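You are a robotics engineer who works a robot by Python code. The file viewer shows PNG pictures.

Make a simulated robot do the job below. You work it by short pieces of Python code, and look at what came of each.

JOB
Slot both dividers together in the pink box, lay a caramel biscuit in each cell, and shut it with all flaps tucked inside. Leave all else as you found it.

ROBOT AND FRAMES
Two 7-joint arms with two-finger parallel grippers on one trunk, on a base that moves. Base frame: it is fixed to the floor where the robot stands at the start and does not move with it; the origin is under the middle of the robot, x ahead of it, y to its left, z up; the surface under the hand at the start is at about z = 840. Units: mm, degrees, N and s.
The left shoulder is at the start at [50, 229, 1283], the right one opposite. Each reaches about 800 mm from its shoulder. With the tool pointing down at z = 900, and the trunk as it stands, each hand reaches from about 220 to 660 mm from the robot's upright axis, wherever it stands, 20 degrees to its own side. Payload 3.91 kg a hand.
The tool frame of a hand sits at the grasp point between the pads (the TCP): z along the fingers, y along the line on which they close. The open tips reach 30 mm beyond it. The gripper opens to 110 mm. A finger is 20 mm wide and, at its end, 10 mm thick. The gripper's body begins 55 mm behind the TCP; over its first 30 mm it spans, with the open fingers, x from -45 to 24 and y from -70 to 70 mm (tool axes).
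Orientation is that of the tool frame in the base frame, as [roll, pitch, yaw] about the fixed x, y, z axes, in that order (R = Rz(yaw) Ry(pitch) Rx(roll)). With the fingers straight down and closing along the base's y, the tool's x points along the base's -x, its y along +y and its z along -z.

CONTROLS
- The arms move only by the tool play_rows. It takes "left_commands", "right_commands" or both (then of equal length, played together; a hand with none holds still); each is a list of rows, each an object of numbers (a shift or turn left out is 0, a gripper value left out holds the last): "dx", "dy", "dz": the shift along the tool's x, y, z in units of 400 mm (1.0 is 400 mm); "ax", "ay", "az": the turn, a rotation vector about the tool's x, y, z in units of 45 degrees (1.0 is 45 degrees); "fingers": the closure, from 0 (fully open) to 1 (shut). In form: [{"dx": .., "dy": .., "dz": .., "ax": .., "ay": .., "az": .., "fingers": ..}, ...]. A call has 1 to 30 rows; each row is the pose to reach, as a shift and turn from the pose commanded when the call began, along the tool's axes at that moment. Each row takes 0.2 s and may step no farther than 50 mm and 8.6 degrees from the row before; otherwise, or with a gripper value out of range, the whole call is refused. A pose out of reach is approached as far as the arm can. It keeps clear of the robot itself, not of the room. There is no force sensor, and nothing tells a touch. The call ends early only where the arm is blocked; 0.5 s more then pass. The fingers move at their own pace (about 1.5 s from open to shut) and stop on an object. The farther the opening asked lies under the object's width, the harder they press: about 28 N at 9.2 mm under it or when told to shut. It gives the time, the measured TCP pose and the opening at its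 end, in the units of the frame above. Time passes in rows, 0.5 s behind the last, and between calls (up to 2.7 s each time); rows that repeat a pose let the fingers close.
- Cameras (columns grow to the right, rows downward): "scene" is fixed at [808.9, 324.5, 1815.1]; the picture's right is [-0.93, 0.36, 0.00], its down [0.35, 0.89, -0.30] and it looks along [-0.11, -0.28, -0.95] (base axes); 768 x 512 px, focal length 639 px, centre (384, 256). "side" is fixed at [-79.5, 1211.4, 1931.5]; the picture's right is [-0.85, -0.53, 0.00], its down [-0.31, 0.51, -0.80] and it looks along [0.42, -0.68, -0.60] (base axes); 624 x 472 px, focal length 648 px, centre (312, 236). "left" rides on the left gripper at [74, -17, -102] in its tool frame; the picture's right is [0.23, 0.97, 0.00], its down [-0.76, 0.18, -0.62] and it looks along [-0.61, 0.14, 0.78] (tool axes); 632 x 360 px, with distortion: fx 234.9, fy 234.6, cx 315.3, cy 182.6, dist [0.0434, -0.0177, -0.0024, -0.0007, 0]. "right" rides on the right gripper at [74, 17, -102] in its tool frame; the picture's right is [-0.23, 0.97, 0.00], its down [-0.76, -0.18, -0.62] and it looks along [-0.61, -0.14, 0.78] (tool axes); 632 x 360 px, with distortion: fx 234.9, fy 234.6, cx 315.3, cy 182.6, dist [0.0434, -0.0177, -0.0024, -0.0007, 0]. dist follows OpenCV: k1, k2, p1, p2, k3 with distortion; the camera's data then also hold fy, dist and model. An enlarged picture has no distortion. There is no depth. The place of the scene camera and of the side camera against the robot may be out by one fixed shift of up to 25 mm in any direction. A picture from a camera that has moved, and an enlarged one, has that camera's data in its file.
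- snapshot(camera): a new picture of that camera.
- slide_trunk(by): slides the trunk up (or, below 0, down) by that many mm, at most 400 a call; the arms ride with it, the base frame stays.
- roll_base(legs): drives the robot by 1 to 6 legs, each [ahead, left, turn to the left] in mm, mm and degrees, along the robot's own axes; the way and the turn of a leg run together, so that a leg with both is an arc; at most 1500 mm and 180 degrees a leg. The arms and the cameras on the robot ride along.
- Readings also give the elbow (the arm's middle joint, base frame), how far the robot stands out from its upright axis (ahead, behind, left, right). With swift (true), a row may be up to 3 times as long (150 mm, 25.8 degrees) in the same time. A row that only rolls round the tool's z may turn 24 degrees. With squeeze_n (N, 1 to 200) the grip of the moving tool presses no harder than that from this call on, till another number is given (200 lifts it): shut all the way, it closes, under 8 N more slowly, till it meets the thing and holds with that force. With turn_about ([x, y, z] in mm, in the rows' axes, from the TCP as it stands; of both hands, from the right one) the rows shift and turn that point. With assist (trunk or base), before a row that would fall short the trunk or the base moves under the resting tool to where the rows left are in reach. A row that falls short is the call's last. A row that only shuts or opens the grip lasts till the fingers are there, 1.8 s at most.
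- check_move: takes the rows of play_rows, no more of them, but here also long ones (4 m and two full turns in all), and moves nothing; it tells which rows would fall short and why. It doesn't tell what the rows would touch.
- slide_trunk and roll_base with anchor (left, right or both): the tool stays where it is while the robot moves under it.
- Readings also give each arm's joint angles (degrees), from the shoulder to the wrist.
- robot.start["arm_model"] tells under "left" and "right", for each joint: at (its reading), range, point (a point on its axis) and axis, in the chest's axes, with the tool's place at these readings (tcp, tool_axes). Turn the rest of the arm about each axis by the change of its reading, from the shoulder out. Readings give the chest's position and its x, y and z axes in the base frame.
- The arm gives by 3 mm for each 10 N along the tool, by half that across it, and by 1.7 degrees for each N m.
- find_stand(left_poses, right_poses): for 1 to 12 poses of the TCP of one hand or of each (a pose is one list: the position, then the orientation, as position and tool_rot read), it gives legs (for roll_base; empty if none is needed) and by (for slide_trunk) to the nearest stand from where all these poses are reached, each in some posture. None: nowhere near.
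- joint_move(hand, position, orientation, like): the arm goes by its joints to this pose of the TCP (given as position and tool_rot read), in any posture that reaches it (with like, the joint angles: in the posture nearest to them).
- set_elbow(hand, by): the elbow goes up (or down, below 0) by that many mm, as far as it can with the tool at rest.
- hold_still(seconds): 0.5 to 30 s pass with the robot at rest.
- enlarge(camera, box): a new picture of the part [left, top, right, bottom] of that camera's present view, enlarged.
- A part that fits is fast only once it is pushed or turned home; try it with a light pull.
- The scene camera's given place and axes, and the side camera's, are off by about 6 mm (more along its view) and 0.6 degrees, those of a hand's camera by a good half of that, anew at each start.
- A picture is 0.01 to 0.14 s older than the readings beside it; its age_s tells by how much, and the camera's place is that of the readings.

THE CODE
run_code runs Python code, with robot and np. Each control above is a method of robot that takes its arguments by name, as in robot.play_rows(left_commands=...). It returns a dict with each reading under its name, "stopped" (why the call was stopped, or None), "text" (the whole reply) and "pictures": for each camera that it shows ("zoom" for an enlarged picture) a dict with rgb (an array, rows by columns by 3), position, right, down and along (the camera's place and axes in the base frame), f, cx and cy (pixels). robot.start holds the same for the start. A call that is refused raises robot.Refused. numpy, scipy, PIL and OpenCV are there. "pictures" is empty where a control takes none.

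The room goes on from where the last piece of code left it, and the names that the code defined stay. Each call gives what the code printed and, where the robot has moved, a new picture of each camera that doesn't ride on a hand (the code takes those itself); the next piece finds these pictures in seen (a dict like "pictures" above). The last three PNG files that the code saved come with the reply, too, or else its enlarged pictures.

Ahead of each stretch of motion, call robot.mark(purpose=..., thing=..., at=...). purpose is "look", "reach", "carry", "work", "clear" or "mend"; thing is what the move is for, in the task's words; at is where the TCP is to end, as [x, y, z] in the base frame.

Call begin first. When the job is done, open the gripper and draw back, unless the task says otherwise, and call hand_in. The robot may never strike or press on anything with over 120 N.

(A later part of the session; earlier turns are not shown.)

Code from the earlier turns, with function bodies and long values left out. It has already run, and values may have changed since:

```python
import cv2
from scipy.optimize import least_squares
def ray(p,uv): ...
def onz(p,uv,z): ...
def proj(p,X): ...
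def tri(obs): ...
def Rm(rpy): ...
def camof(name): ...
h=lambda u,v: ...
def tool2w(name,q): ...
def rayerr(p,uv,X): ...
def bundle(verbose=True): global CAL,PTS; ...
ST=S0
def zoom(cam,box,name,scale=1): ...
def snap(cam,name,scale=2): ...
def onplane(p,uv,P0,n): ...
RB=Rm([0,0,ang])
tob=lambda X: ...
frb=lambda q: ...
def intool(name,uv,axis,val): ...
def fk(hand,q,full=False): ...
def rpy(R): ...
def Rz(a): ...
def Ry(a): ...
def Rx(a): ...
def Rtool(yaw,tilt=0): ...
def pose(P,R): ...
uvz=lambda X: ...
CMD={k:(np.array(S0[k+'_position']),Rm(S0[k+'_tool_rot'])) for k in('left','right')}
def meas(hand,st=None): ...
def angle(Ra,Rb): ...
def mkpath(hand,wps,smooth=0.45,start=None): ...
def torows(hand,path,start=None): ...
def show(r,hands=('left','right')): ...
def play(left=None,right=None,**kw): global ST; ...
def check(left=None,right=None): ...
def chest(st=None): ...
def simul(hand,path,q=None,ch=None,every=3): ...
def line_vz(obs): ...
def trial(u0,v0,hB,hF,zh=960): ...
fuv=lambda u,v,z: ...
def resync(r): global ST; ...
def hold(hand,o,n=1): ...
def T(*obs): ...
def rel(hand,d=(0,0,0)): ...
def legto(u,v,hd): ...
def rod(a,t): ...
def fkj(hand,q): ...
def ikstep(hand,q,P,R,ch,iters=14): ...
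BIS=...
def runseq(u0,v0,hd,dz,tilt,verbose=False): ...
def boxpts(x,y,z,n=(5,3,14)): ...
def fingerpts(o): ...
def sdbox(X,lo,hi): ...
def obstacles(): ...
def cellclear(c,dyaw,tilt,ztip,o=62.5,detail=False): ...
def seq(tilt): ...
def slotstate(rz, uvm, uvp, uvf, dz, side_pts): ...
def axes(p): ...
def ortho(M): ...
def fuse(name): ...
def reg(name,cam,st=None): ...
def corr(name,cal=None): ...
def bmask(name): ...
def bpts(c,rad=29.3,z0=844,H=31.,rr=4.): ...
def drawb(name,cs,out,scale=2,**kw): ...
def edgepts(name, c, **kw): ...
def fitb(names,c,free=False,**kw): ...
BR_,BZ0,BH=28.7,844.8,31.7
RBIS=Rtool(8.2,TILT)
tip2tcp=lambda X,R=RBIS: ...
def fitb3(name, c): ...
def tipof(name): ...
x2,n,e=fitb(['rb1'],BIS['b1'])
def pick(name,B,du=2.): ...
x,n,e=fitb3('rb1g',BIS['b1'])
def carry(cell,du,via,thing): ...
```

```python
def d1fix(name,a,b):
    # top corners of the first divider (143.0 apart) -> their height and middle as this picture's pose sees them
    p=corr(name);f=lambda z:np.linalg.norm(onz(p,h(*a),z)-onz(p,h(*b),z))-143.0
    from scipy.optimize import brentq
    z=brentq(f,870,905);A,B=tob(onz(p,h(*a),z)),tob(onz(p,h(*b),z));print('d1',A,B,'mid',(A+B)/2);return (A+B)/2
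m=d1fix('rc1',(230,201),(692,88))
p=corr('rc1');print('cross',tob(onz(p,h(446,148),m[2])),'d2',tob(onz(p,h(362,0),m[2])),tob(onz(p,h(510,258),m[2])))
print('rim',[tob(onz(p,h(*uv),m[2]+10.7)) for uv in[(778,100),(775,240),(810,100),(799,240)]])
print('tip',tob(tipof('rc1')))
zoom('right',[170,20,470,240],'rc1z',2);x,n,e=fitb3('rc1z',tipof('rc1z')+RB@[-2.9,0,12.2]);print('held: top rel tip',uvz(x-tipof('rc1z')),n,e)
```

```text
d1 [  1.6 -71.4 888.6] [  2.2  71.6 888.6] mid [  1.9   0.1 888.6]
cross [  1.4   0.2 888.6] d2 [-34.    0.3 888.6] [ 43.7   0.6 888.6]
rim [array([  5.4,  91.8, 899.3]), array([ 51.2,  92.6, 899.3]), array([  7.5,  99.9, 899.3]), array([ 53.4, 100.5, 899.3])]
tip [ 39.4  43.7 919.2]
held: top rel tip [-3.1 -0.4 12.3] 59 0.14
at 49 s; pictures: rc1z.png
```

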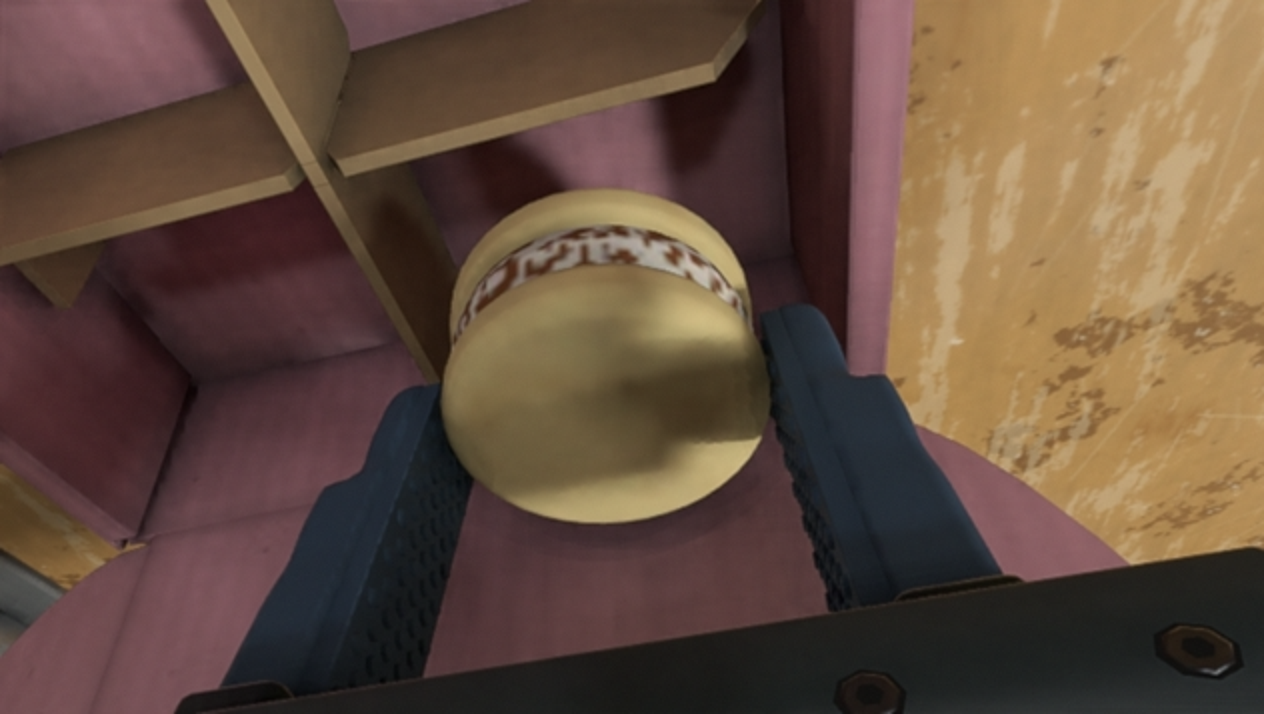

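```python
def lower(d):
    P,R=CMD['right'];d=np.array(d,float)
    pr=mkpath('right',[dict(P=P+RB@[d[0],d[1],-12],v=12),dict(P=P+RB@[d[0],d[1],d[2]+10],v=20),dict(P=P+RB@d,v=8)]);play(right=pr)
lower((2.4,3.0,-56.3))
zoom('right',[150,0,490,240],'rd1z',2)
x,n,e=fitb3('rd1z',tipof('rd1z')+RB@[-2.9,0,12.2]);print('held: top rel tip',uvz(x-tipof('rd1z')),n,e,'box',tob(x))
zoom('side',[240,270,364,372],'d_d1',2)
```

```text
t 50.5 stopped None base [123.8, 38.7, 61.6] chest z 1282.6 out [515.0, 295.0, 594.0, 465.0]
  right [556.4 334.2 894.4] [-179.7, 15.9, -171.4] open 56.8 err [ 0.1 -2.   0.9] 0.44 | box [ 34.8  45.4 894.4] elbow uv [ 566.1  -48.9 1068.7] q [33.3, 34.2, -49.5, 95.9, 30.5, -95.8, 94.8]
held: top rel tip [-3.7 -0.2 12.7] 27 0.08 box [ 38.9  45.  878.1]
at 51 s; pictures: scene, side, rd1z.png, d_d1.png
```

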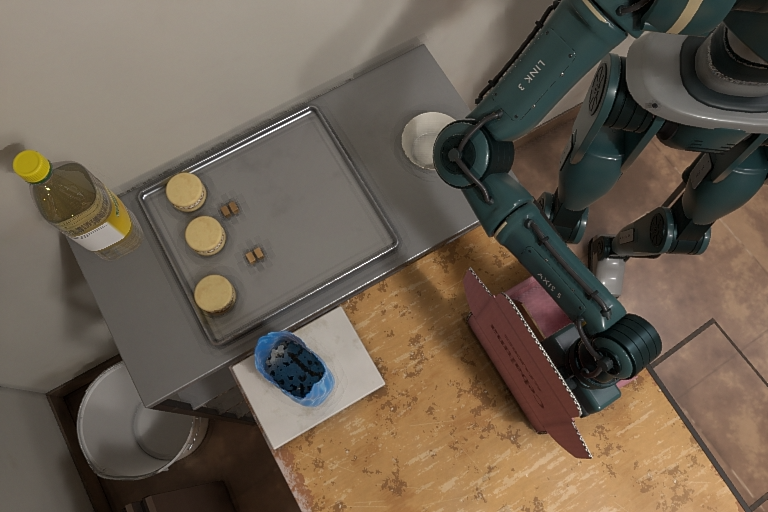

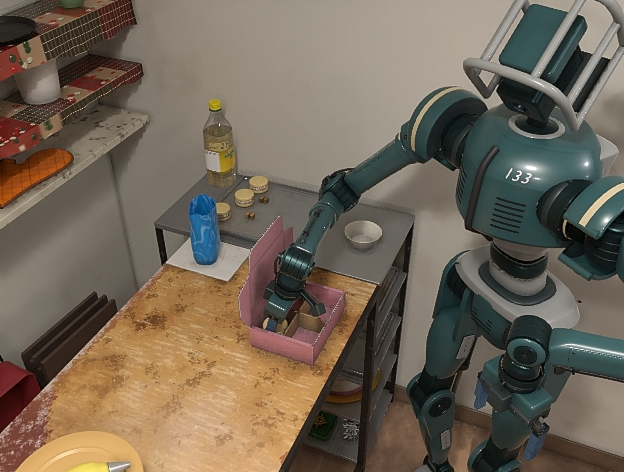

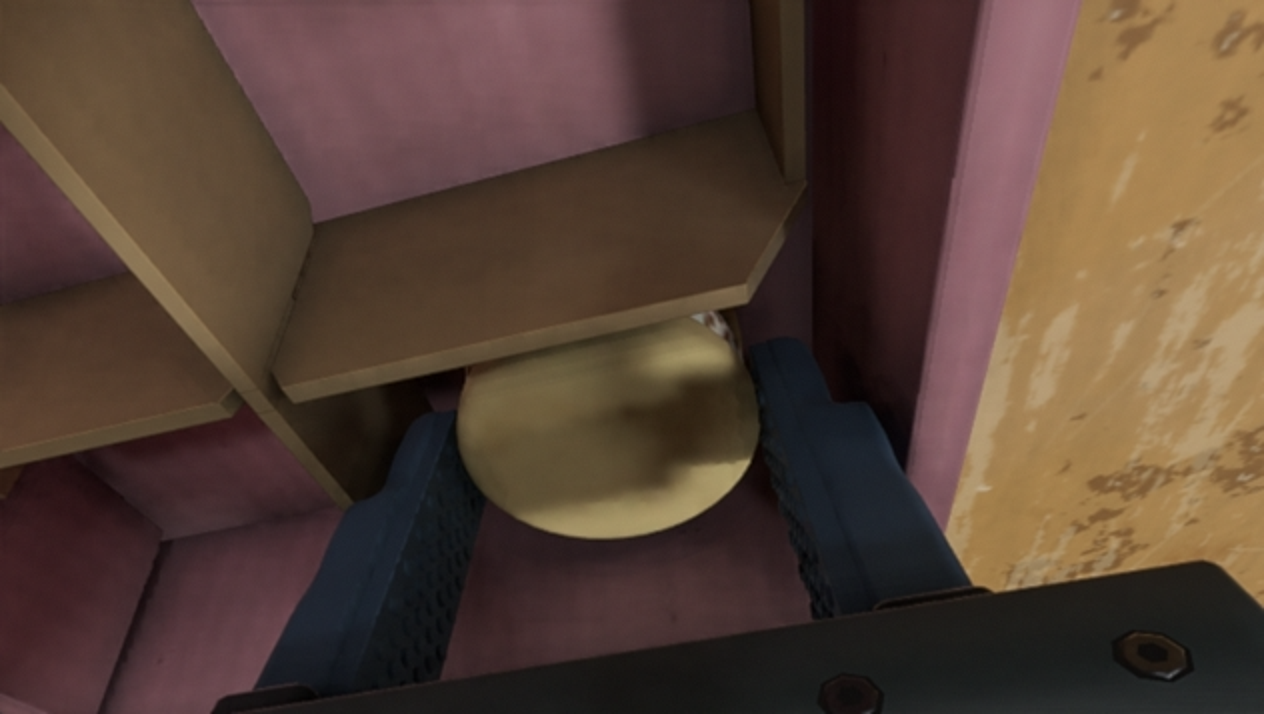

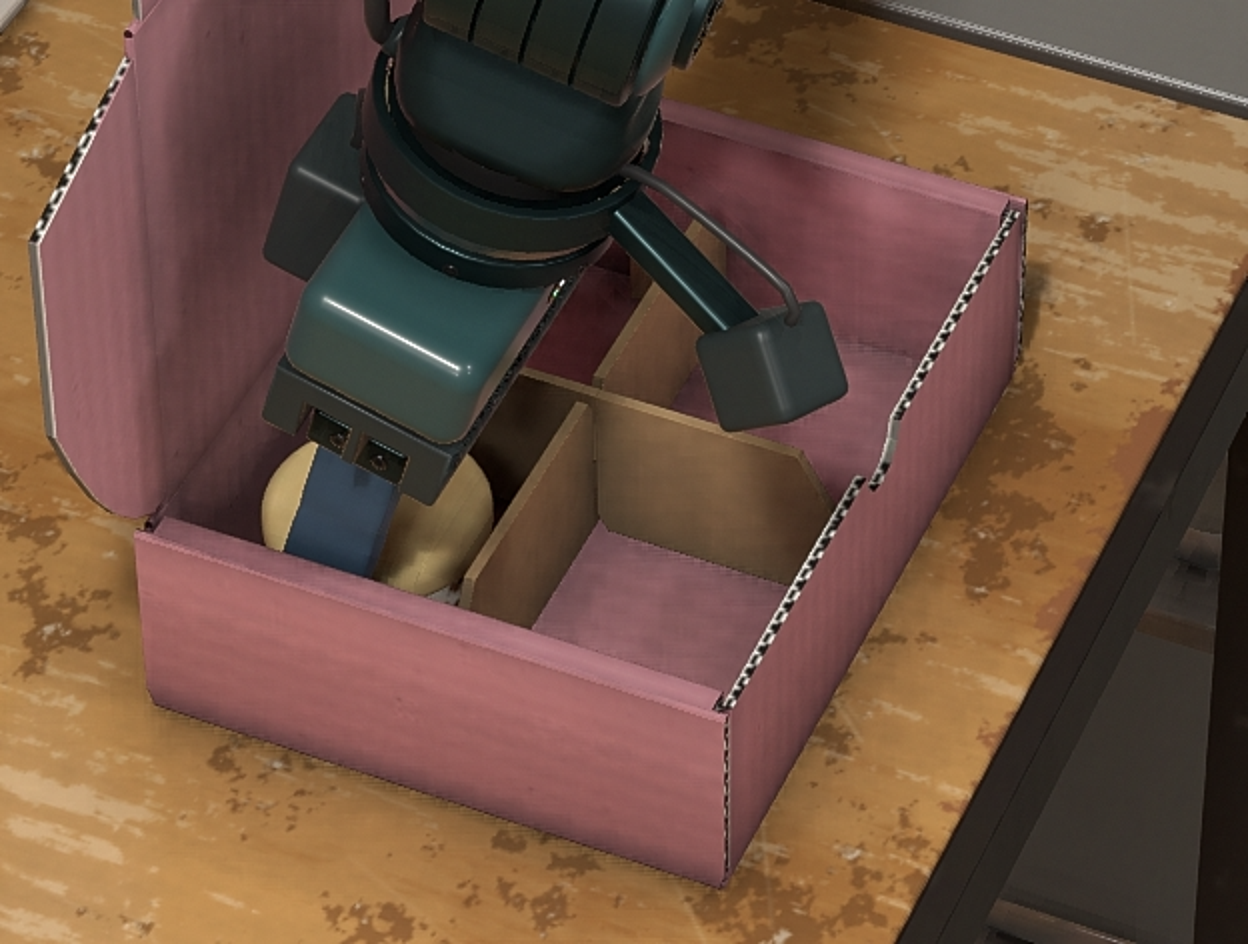

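```python
def nextpick(b,via,thing,name):
    robot.mark(purpose='clear',thing='caramel biscuit in its cell',at=list(rel('right',(0,0,50))))
    play(right=hold('right',61.5))
    B=BIS[b];robot.mark(purpose='reach',thing=thing,at=list(tip2tcp([B[0],B[1],864.5])))
    P,R=CMD['right'];c=tob(P+30*R[:,2])
    W=[dict(P=P+[0,0,22],v=14),dict(P=P+[0,0,52],v=26),dict(P=tip2tcp(frb([min(c[0],34),c[1]-50,925])),v=35),dict(P=tip2tcp(fuv(597,18,925)),v=42,o=68)]+[dict(P=tip2tcp(fuv(*w)),v=46,o=73) for w in via]+[dict(P=tip2tcp([B[0],B[1],900]),R=RBIS,v=36)]
    pr=mkpath('right',W,smooth=0.55);simul('right',pr,every=6);play(right=pr)
    zoom('right',[170,20,470,240],name,2);zoom('side',[240,270,364,372],'d_'+name,2)
nextpick('b4',[(770,-55,922)],'second caramel biscuit','rb4')
print(fitb3('rb4',BIS['b4']),BIS['b4'])
```

```text
t 51.1 stopped None base [123.8, 38.7, 61.6] chest z 1282.6 out [515.0, 295.0, 594.0, 465.0]
  right [555.9 334.1 893. ] [-179.7, 15.9, -171.4] open 61.9 err [-0.4 -2.1 -0.5] 0.44 | box [ 34.3  45.3 893. ] elbow uv [ 566.5  -45.1 1068.8] q [33.3, 34.1, -49.5, 95.9, 30.5, -95.9, 94.8]
0 tcp uv [598.6 253.4 898. ] q [ 34.  34. -49.  96.  31. -96.  95.] err 0.0 elbow uv [ 566.  -46. 1069.]
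6 tcp uv [589.1 122.4 953.8] q [ 18.  58. -38. 126.  40. -98. 101.] err 0.0 elbow uv [ 589. -173. 1121.]
12 tcp uv [735.3 -43.7 951.2] q [ -6. 105. -37. 112.  65. -42.  89.] err 0.0 elbow uv [ 599. -239. 1347.]
18 tcp uv [ 938.5 -112.1  930.1] q [ 21.  70. -23.  49.  70. -62.  24.] err 0.0 elbow uv [ 608. -202. 1184.]
19 tcp uv [ 949.3 -115.6  928.8] q [ 26.  68. -24.  43.  68. -63.  20.] err 0.1 elbow uv [ 613. -188. 1178.]
t 55.7 stopped None base [123.8, 38.7, 61.6] chest z 1284.1 out [430.0, 295.0, 594.0, 779.0]
  right [954.9  20.1 928.7] [-179.8, 15.8, -171.4] open 72.8 err [-1.1 -1.  -0.1] 0.44 | box [ 384.4 -322.4  928.7] elbow uv [ 614.1 -191.7 1182.9] q [26.4, 68.0, -25.6, 43.7, 68.8, -62.7, 20.1]
(array([966.3,  21.1, 876.8]), 55, 0.85) [964.2  22.3 876.5]
at 56 s; pictures: scene, side, rb4.png, d_rb4.png
```

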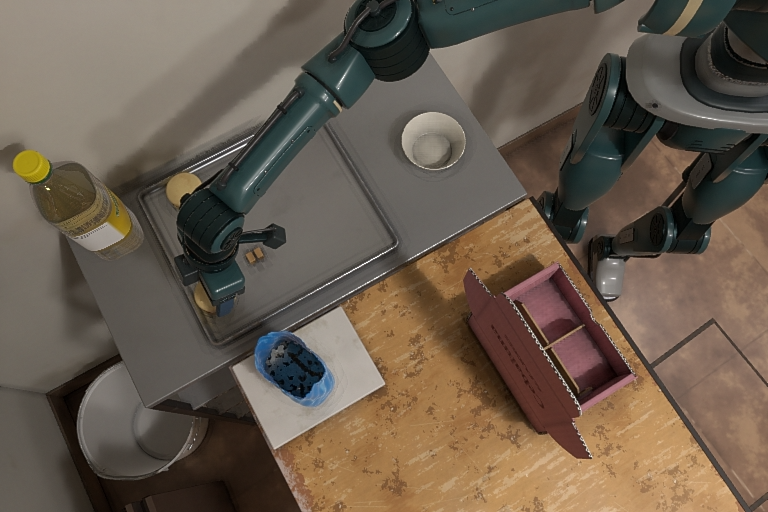

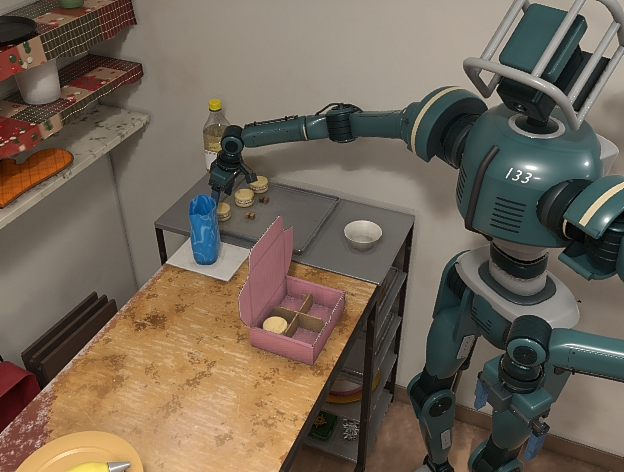

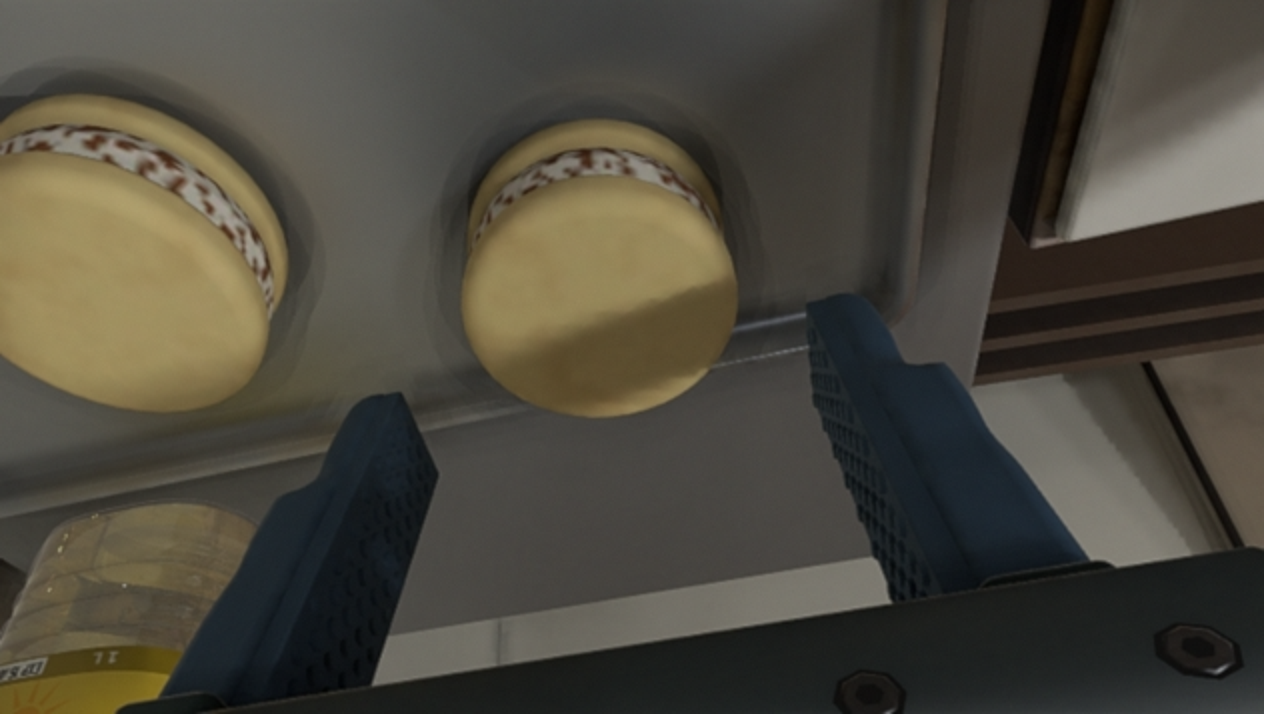

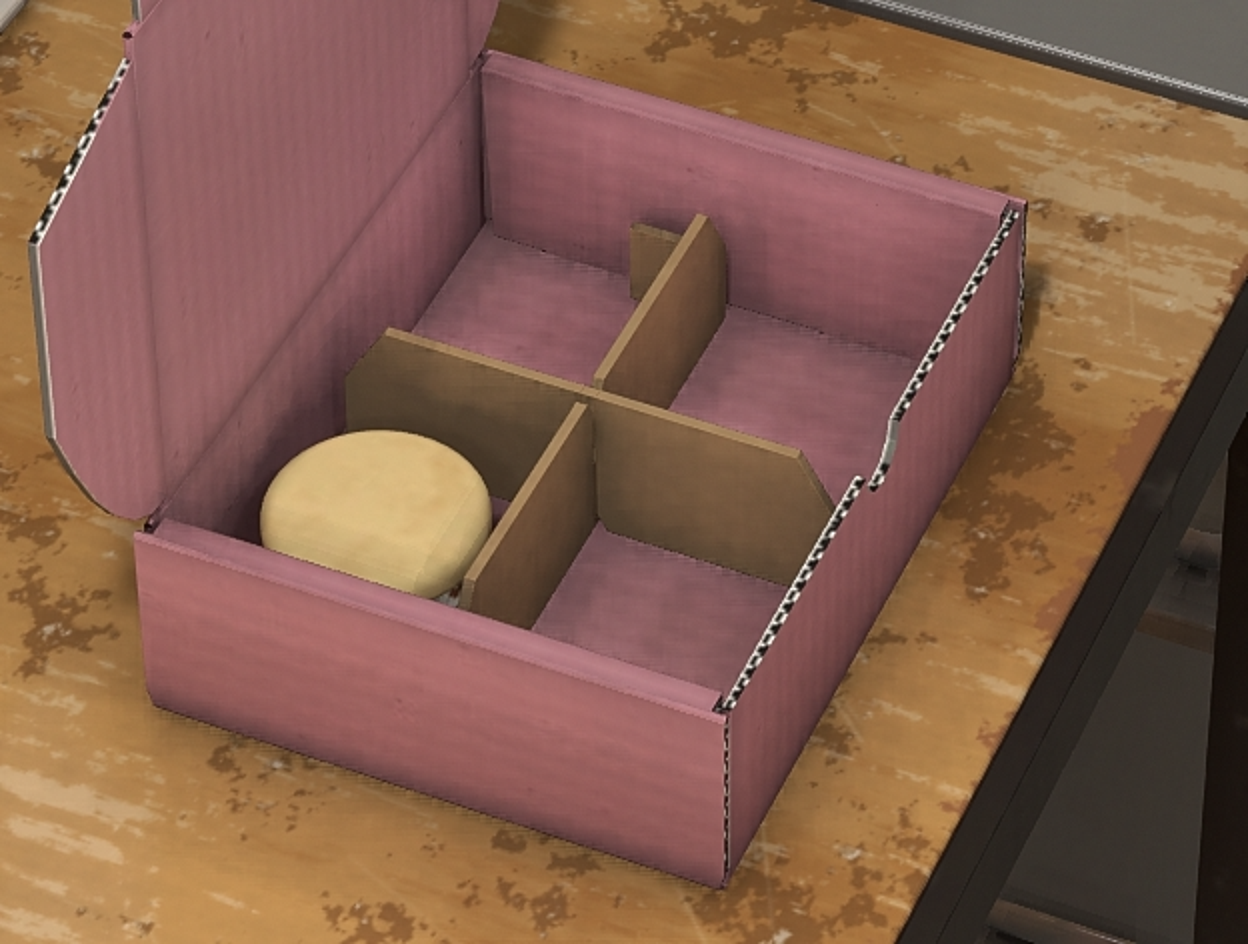

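```python
def pick(name,B,du=2.):
    x,n,e=fitb3(name,B);tip=tipof(name);d=x+RB@[du,0,0]-[0,0,12]-tip
    print('fit',uvz(x),n,e,'move',uvz(d))
    assert n>25 and e<1.2 and np.linalg.norm(d[:2])<10 and -45<d[2]<-25
    P,R=CMD['right'];pr=mkpath('right',[dict(P=P+d*[1,1,0.5],v=20),dict(P=P+d,o=67,v=16)])
    play(right=pr+[(P+d,R,0.)],squeeze_n=8)
    zoom('right',[170,20,470,240],name+'g',2)
    x,n,e=fitb3(name+'g',x);off=uvz(x-tipof(name+'g'));print('held: top rel tip',off,n,e)
    assert 55<ST['right_opening']<59
    return off
off=pick('rb4',BIS['b4'],3.)
carry((40.5,-45.3),-off[0],[(880,-85,930),(740,-50,936)],'second caramel biscuit into the back right cell')
snap('right','rc2');zoom('right',[170,20,470,240],'rc2z',2);x,n,e=fitb3('rc2z',tipof('rc2z')+RB@off);print('held: top rel tip',uvz(x-tipof('rc2z')),n,e,'box',tob(x))
```

```text
fit [ 959.4 -117.1  876.8] 55 0.85 move [  6.2  -1.4 -35.6]
t 57.7 stopped None base [123.8, 38.7, 61.6] chest z 1284.1 out [434.0, 295.0, 594.0, 784.0]
  right [962.2  22.3 893.3] [-179.7, 16.2, -171.4] open 57.6 err [-0.2  1.7  0.1] 0.47 | box [ 391.9 -321.3  893.3] elbow uv [ 616.8 -155.1 1162.2] q [33.1, 61.3, -26.9, 31.1, 65.4, -58.8, 13.0]
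held: top rel tip [-4.7 -0.5 11. ] 43 0.76
0 tcp uv [ 955.4 -117.   899.3] q [ 33.  62. -27.  32.  66. -60.  14.] err 0.1 elbow uv [ 617. -159. 1165.]
5 tcp uv [827.6 -74.  960.6] q [ -8. 100. -30.  91.  84. -43.  61.] err 0.1 elbow uv [ 603. -241. 1324.]
10 tcp uv [645.8 -10.5 967.2] q [ -6. 104. -34. 130.  53. -54. 109.] err 0.0 elbow uv [ 600. -239. 1346.]
15 tcp uv [587.6 119.6 960.8] q [  15.   56.  -34.  127.   39. -101.   99.] err 0.0 elbow uv [ 582. -176. 1113.]
18 tcp uv [599.  160.7 949.8] q [  22.   49.  -37.  118.   36. -102.   96.] err 0.1 elbow uv [ 579. -135. 1092.]
t 61.8 stopped None base [123.8, 38.7, 61.6] chest z 1281.5 out [442.0, 295.0, 594.0, 529.0]
  right [569.5 242.7 948.3] [-179.6, 16.1, -171.4] open 57.2 err [-0.4 -1.8 -1.5] 0.49 | box [ 34.7 -47.1 948.3] elbow uv [ 580.5 -135.6 1091.7] q [22.6, 49.2, -38.5, 118.4, 36.7, -102.4, 96.5]
held: top rel tip [-4.8 -0.4 11.3] 66 0.15 box [ 38.  -46.9 931.2]
at 62 s; pictures: scene, side, rb4g.png, rc2.png, rc2z.png
```

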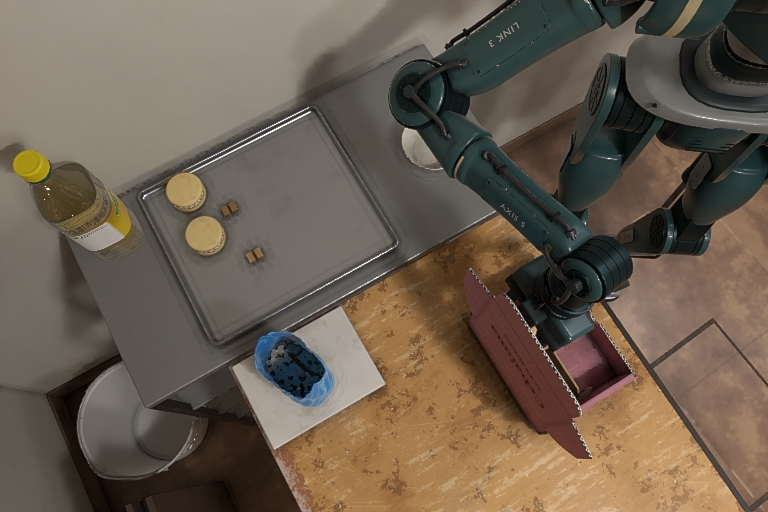

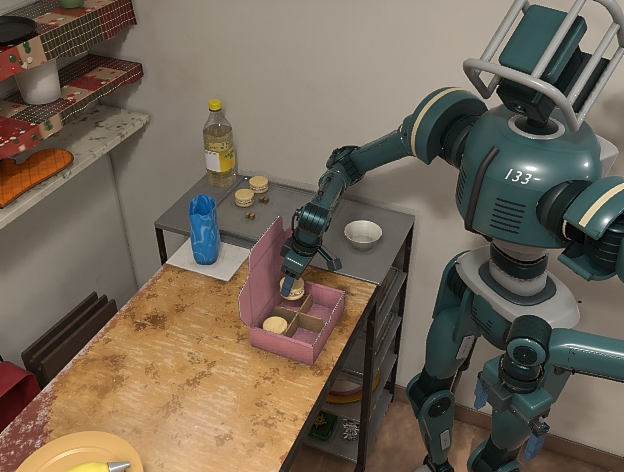

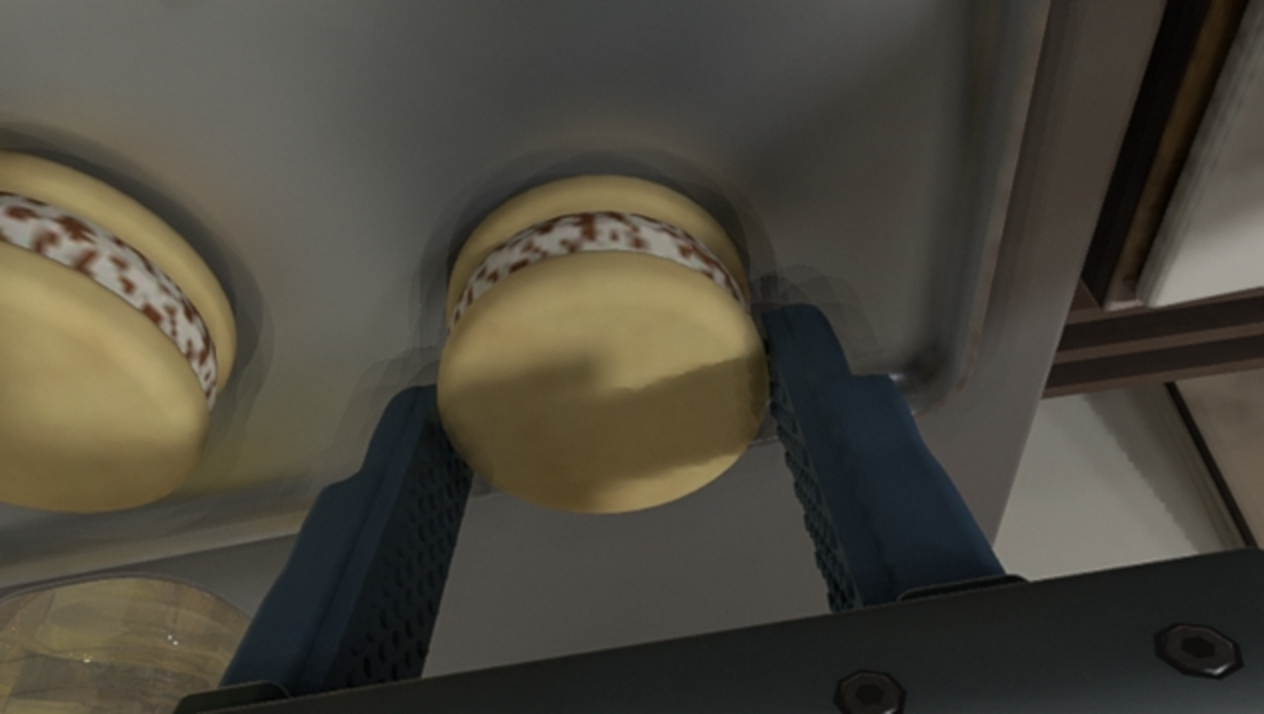

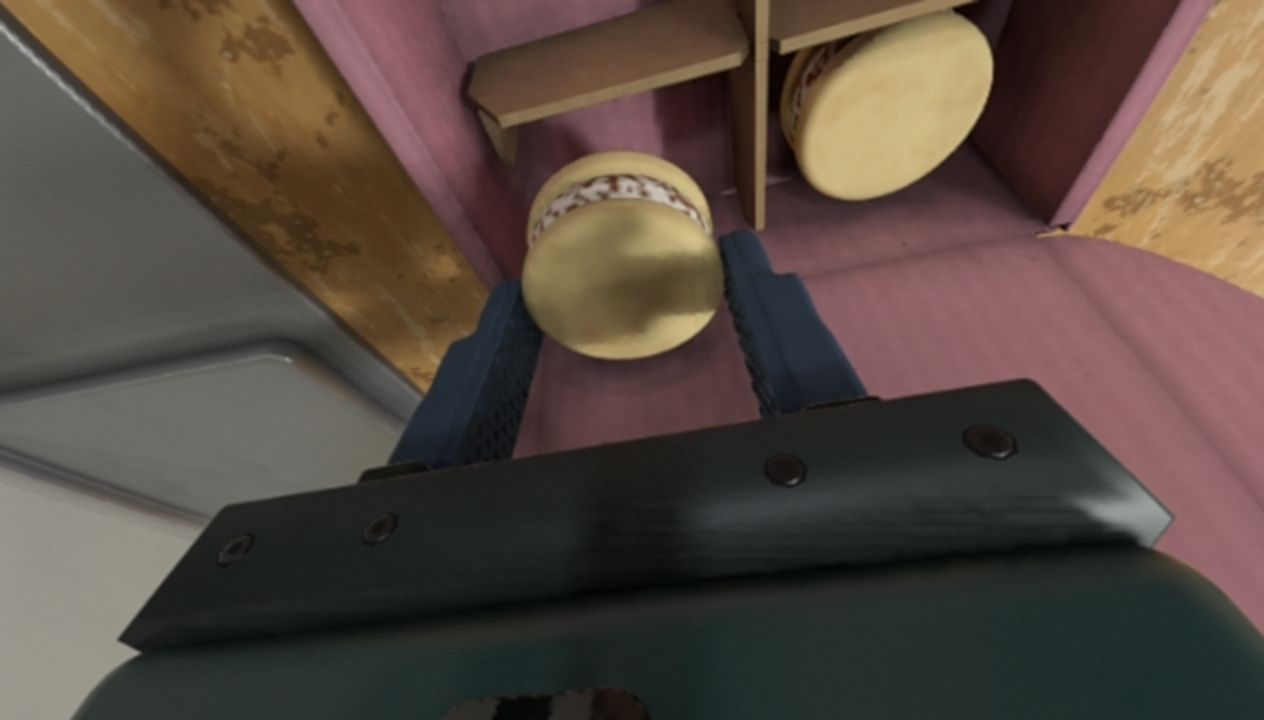

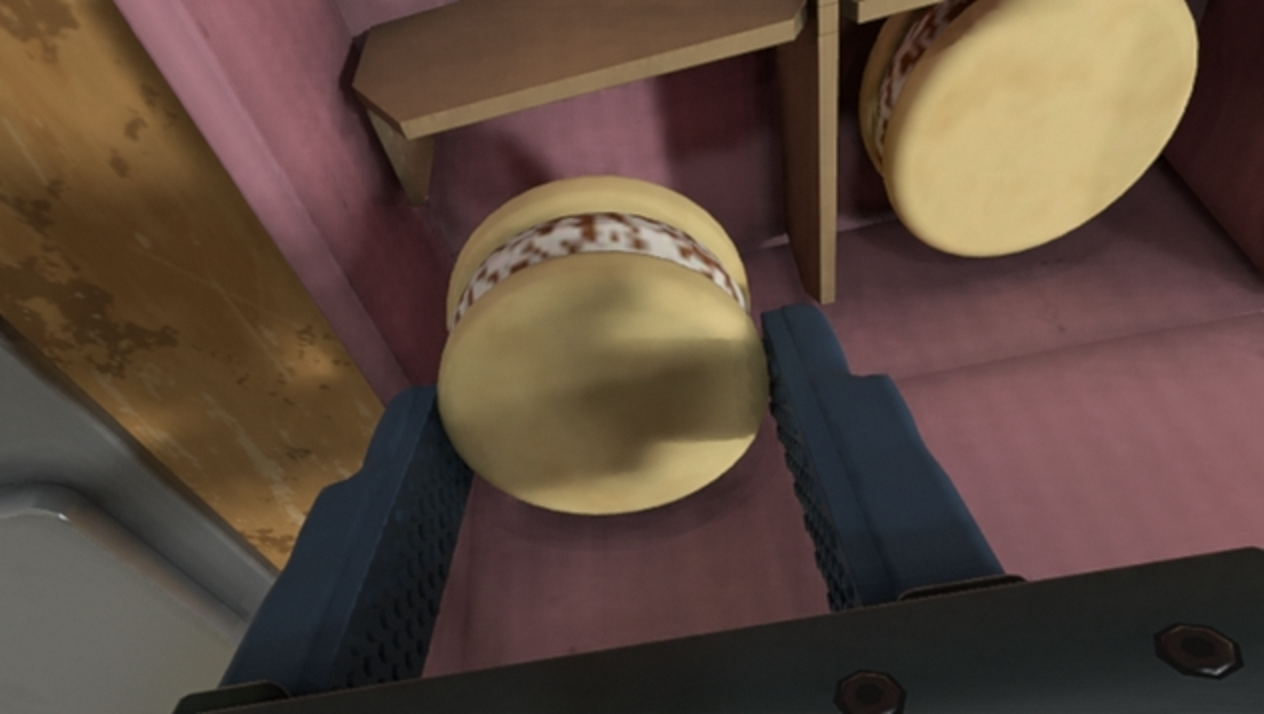

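```python
def show_pts(name,uvs,zs):
    for z in zs: print(z,*[tob(onz(corr(name),h(*uv),z)) for uv in uvs])
show_pts('rc2z',[(828,19),(828,303),(406,131)],(887,888.5,890))
show_pts('rc2z',[(160,20),(300,235),(125,20),(300,285)],(899,))
show_pts('rc2',[(1185,0),(1055,222),(1215,0)],(899,))
```

```text
887 [  2.3   0.1 887. ] [ 60.    0.3 887. ] [  2.7 -72.4 887. ]
888.5 [  1.7  -0.2 888.5] [ 58.7  -0.  888.5] [  2.  -71.9 888.5]
890 [  1.   -0.5 890. ] [ 57.4  -0.3 890. ] [  1.3 -71.4 890. ]
899 [-25.4 -95.  899. ] [  9.8 -94.3 899. ] [-26.6 -99.6 899. ] [ 19.2 -99.9 899. ]
899 [  9.8  93.5 899. ] [ 73.7  94.4 899. ] [ 11.3 101.  899. ]
at 62 s; pictures: none, as the robot has not moved
```

```python
lower((1.3,1.2,-56.3))
zoom('right',[150,0,490,240],'rd2z',2)
x,n,e=fitb3('rd2z',tipof('rd2z')+RB@off);print('held: top rel tip',uvz(x-tipof('rd2z')),n,e,'box',tob(x))
zoom('scene',[150,160,360,325],'s_t4',1)
for b in('b2','b3'): print(b,BIS[b],fitb(['s_t4'],BIS[b]))
```

```text
t 63.3 stopped None base [123.8, 38.6, 61.6] chest z 1282.0 out [443.0, 295.0, 594.0, 523.0]
  right [570.8 244.4 892. ] [-179.7, 16.2, -171.3] open 57.2 err [-0.3 -1.5 -1.5] 0.54 | box [ 36.3 -45.6 892. ] elbow uv [ 572.9 -134.3 1083.1] q [19.5, 47.6, -42.5, 111.6, 31.5, -93.7, 96.3]
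held: top rel tip [-5.1 -0.3 11.5] 28 0.1 box [ 38.8 -46.1 875.1]
b2 [949.7 -74.3 876.5] (array([949.7, -74.3]), [57], 1.01)
b3 [ 956.7 -156.8  876.5] (array([ 956.7, -156.8]), [53], 0.14)
at 63 s; pictures: scene, side, rd2z.png, s_t4.png
```

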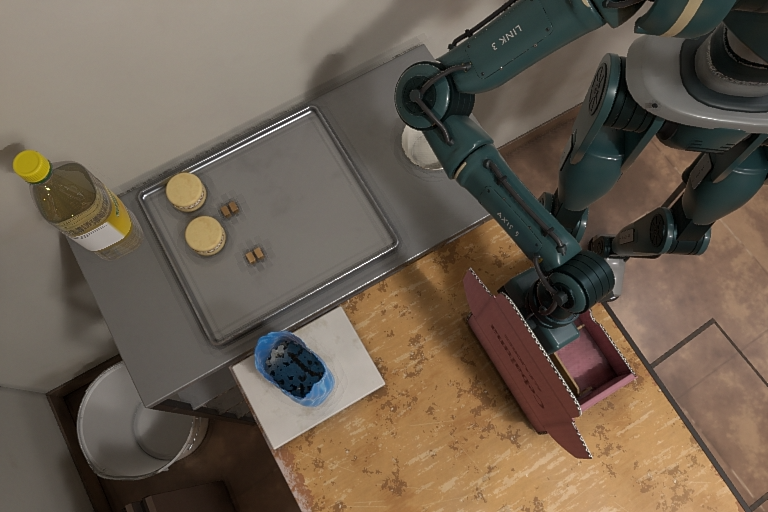

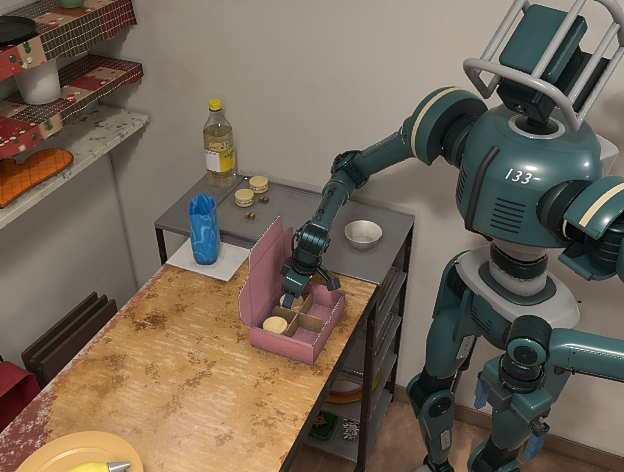

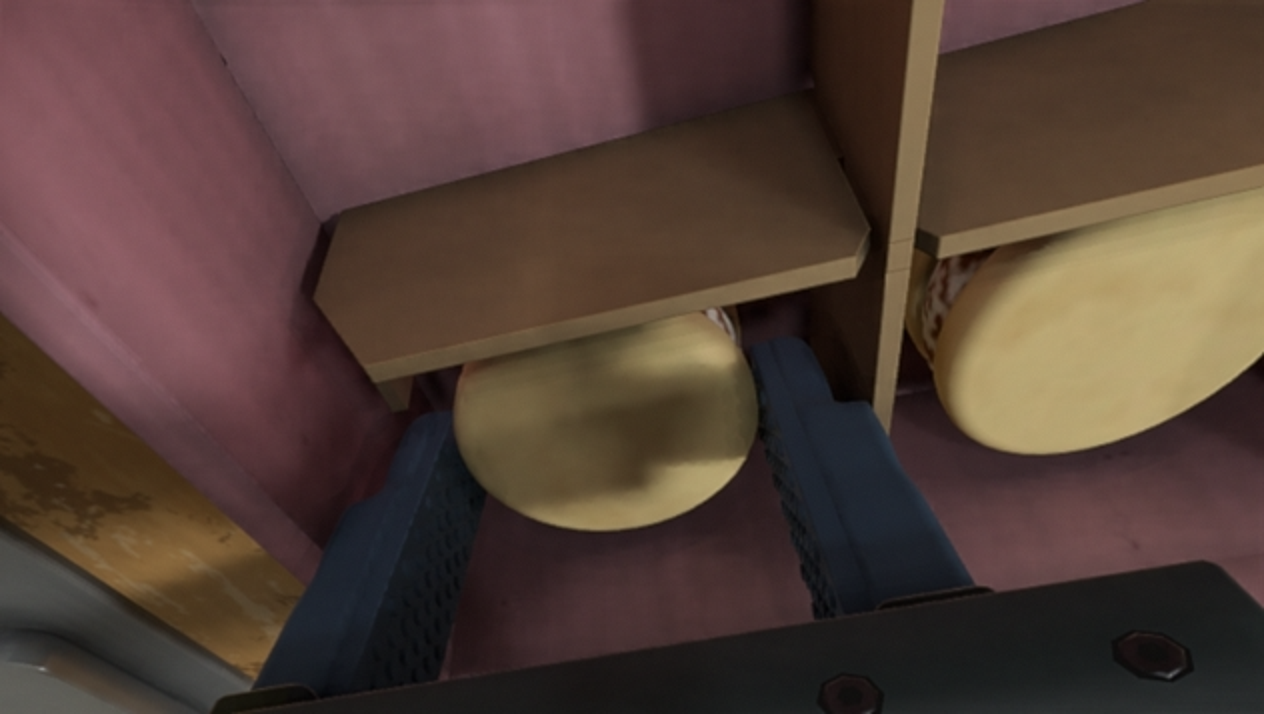

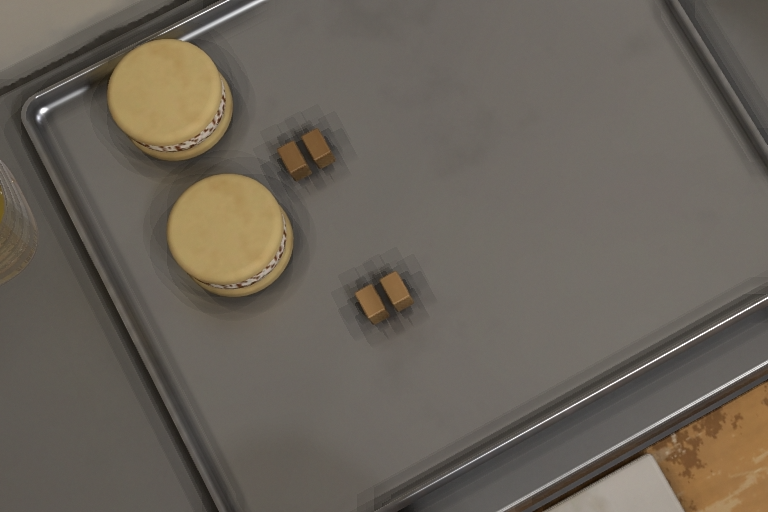

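```python
nextpick('b2',[(770,-70,922)],'third caramel biscuit','rb2')
print(fitb3('rb2',BIS['b2']),BIS['b2'])
```

```text
t 63.9 stopped None base [123.8, 38.7, 61.6] chest z 1282.0 out [443.0, 295.0, 594.0, 523.0]
  right [569.9 245.1 891.8] [-179.7, 16.2, -171.2] open 61.1 err [-1.2 -0.8 -1.7] 0.62 | box [ 35.5 -44.7 891.8] elbow uv [ 571.8 -136.4 1079.8] q [19.4, 47.5, -42.6, 111.5, 31.4, -93.6, 96.3]
0 tcp uv [600.3 161.9 897.8] q [ 20.  48. -42. 112.  32. -94.  97.] err 0.1 elbow uv [ 572. -138. 1082.]
6 tcp uv [590.6  41.7 953.8] q [ -2.  78. -28. 135.  44. -82. 107.] err 0.0 elbow uv [ 594. -245. 1209.]
12 tcp uv [787.7 -92.8 947.2] q [-13. 109. -39. 100.  81. -30.  72.] err 0.0 elbow uv [ 602. -226. 1364.]
18 tcp uv [ 921.1 -209.1  928.8] q [  1.  84. -32.  51. 102. -48.  14.] err 0.0 elbow uv [ 600. -246. 1242.]
t 68.2 stopped None base [123.8, 38.7, 61.6] chest z 1283.7 out [351.0, 295.0, 594.0, 815.0]
  right [943.  -75.2 927.3] [-179.7, 15.9, -171.3] open 73.2 err [ 1.5  0.3 -1.5] 0.52 | box [ 359.  -415.   927.3] elbow uv [ 600.9 -244.7 1240.3] q [3.9, 83.4, -33.1, 49.6, 100.3, -48.2, 13.6]
(array([951.2, -75.6, 876.2]), 52, 0.12) [949.7 -74.3 876.5]
at 68 s; pictures: scene, side, rb2.png, d_rb2.png
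```

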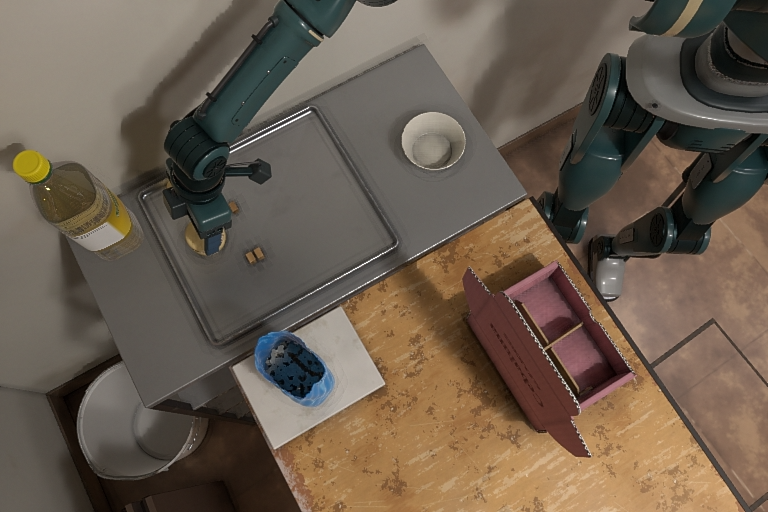

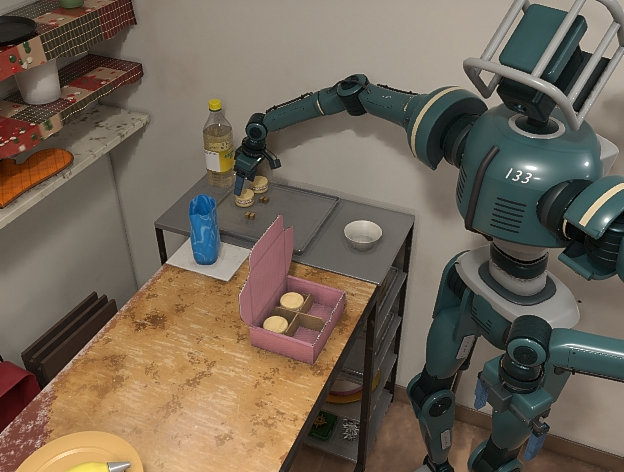

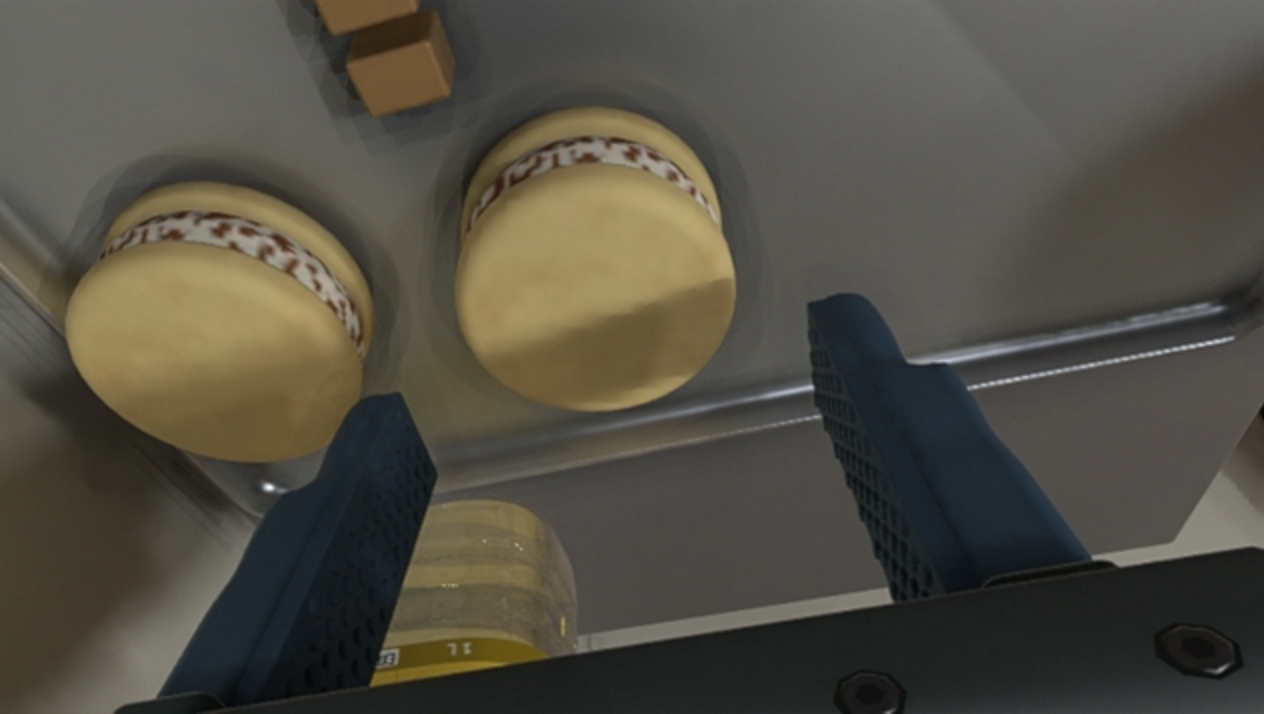

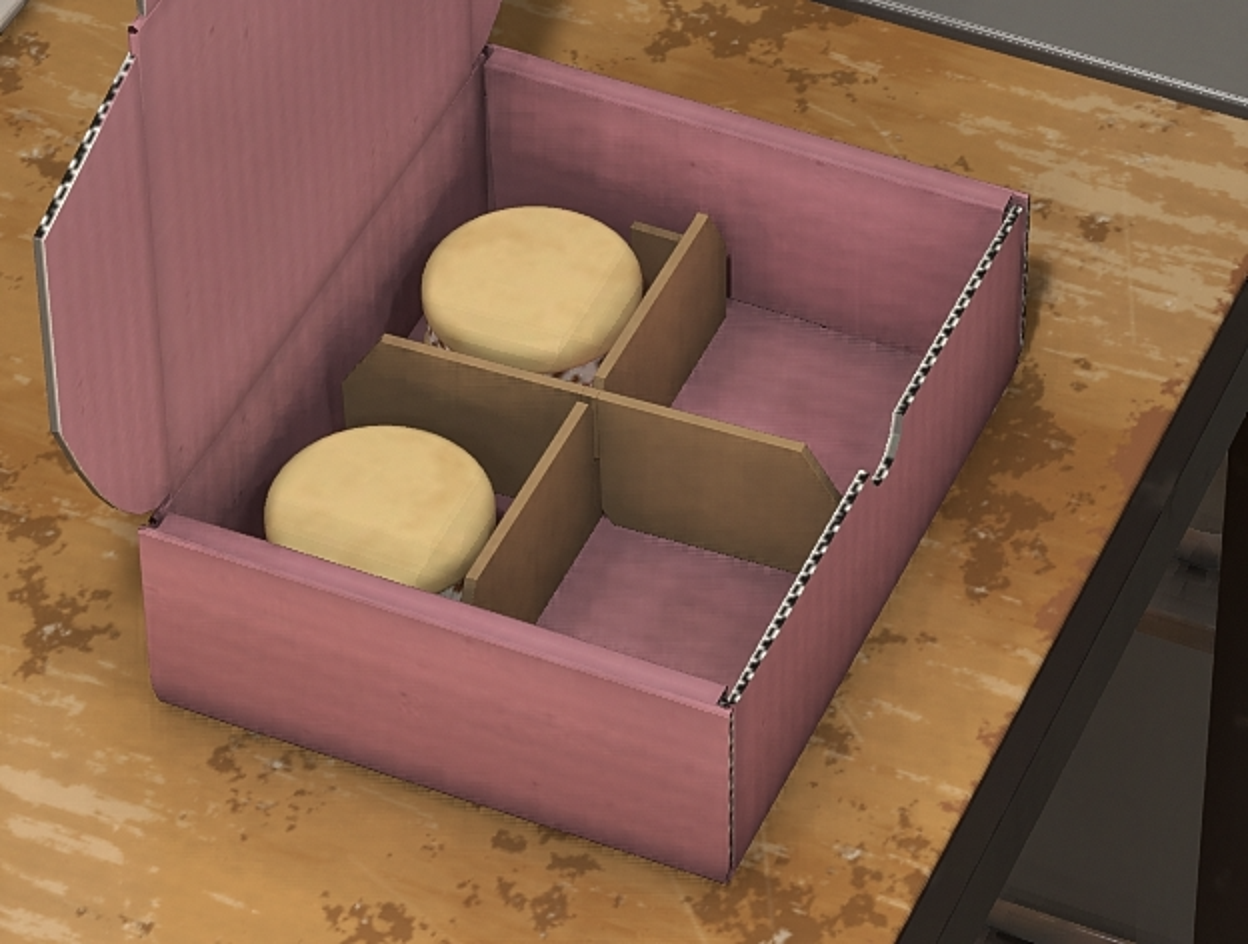

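```python
zoom('scene',[505,255,640,415],'s_p9',2)
```

```text
at 68 s; pictures: s_p9.png
```

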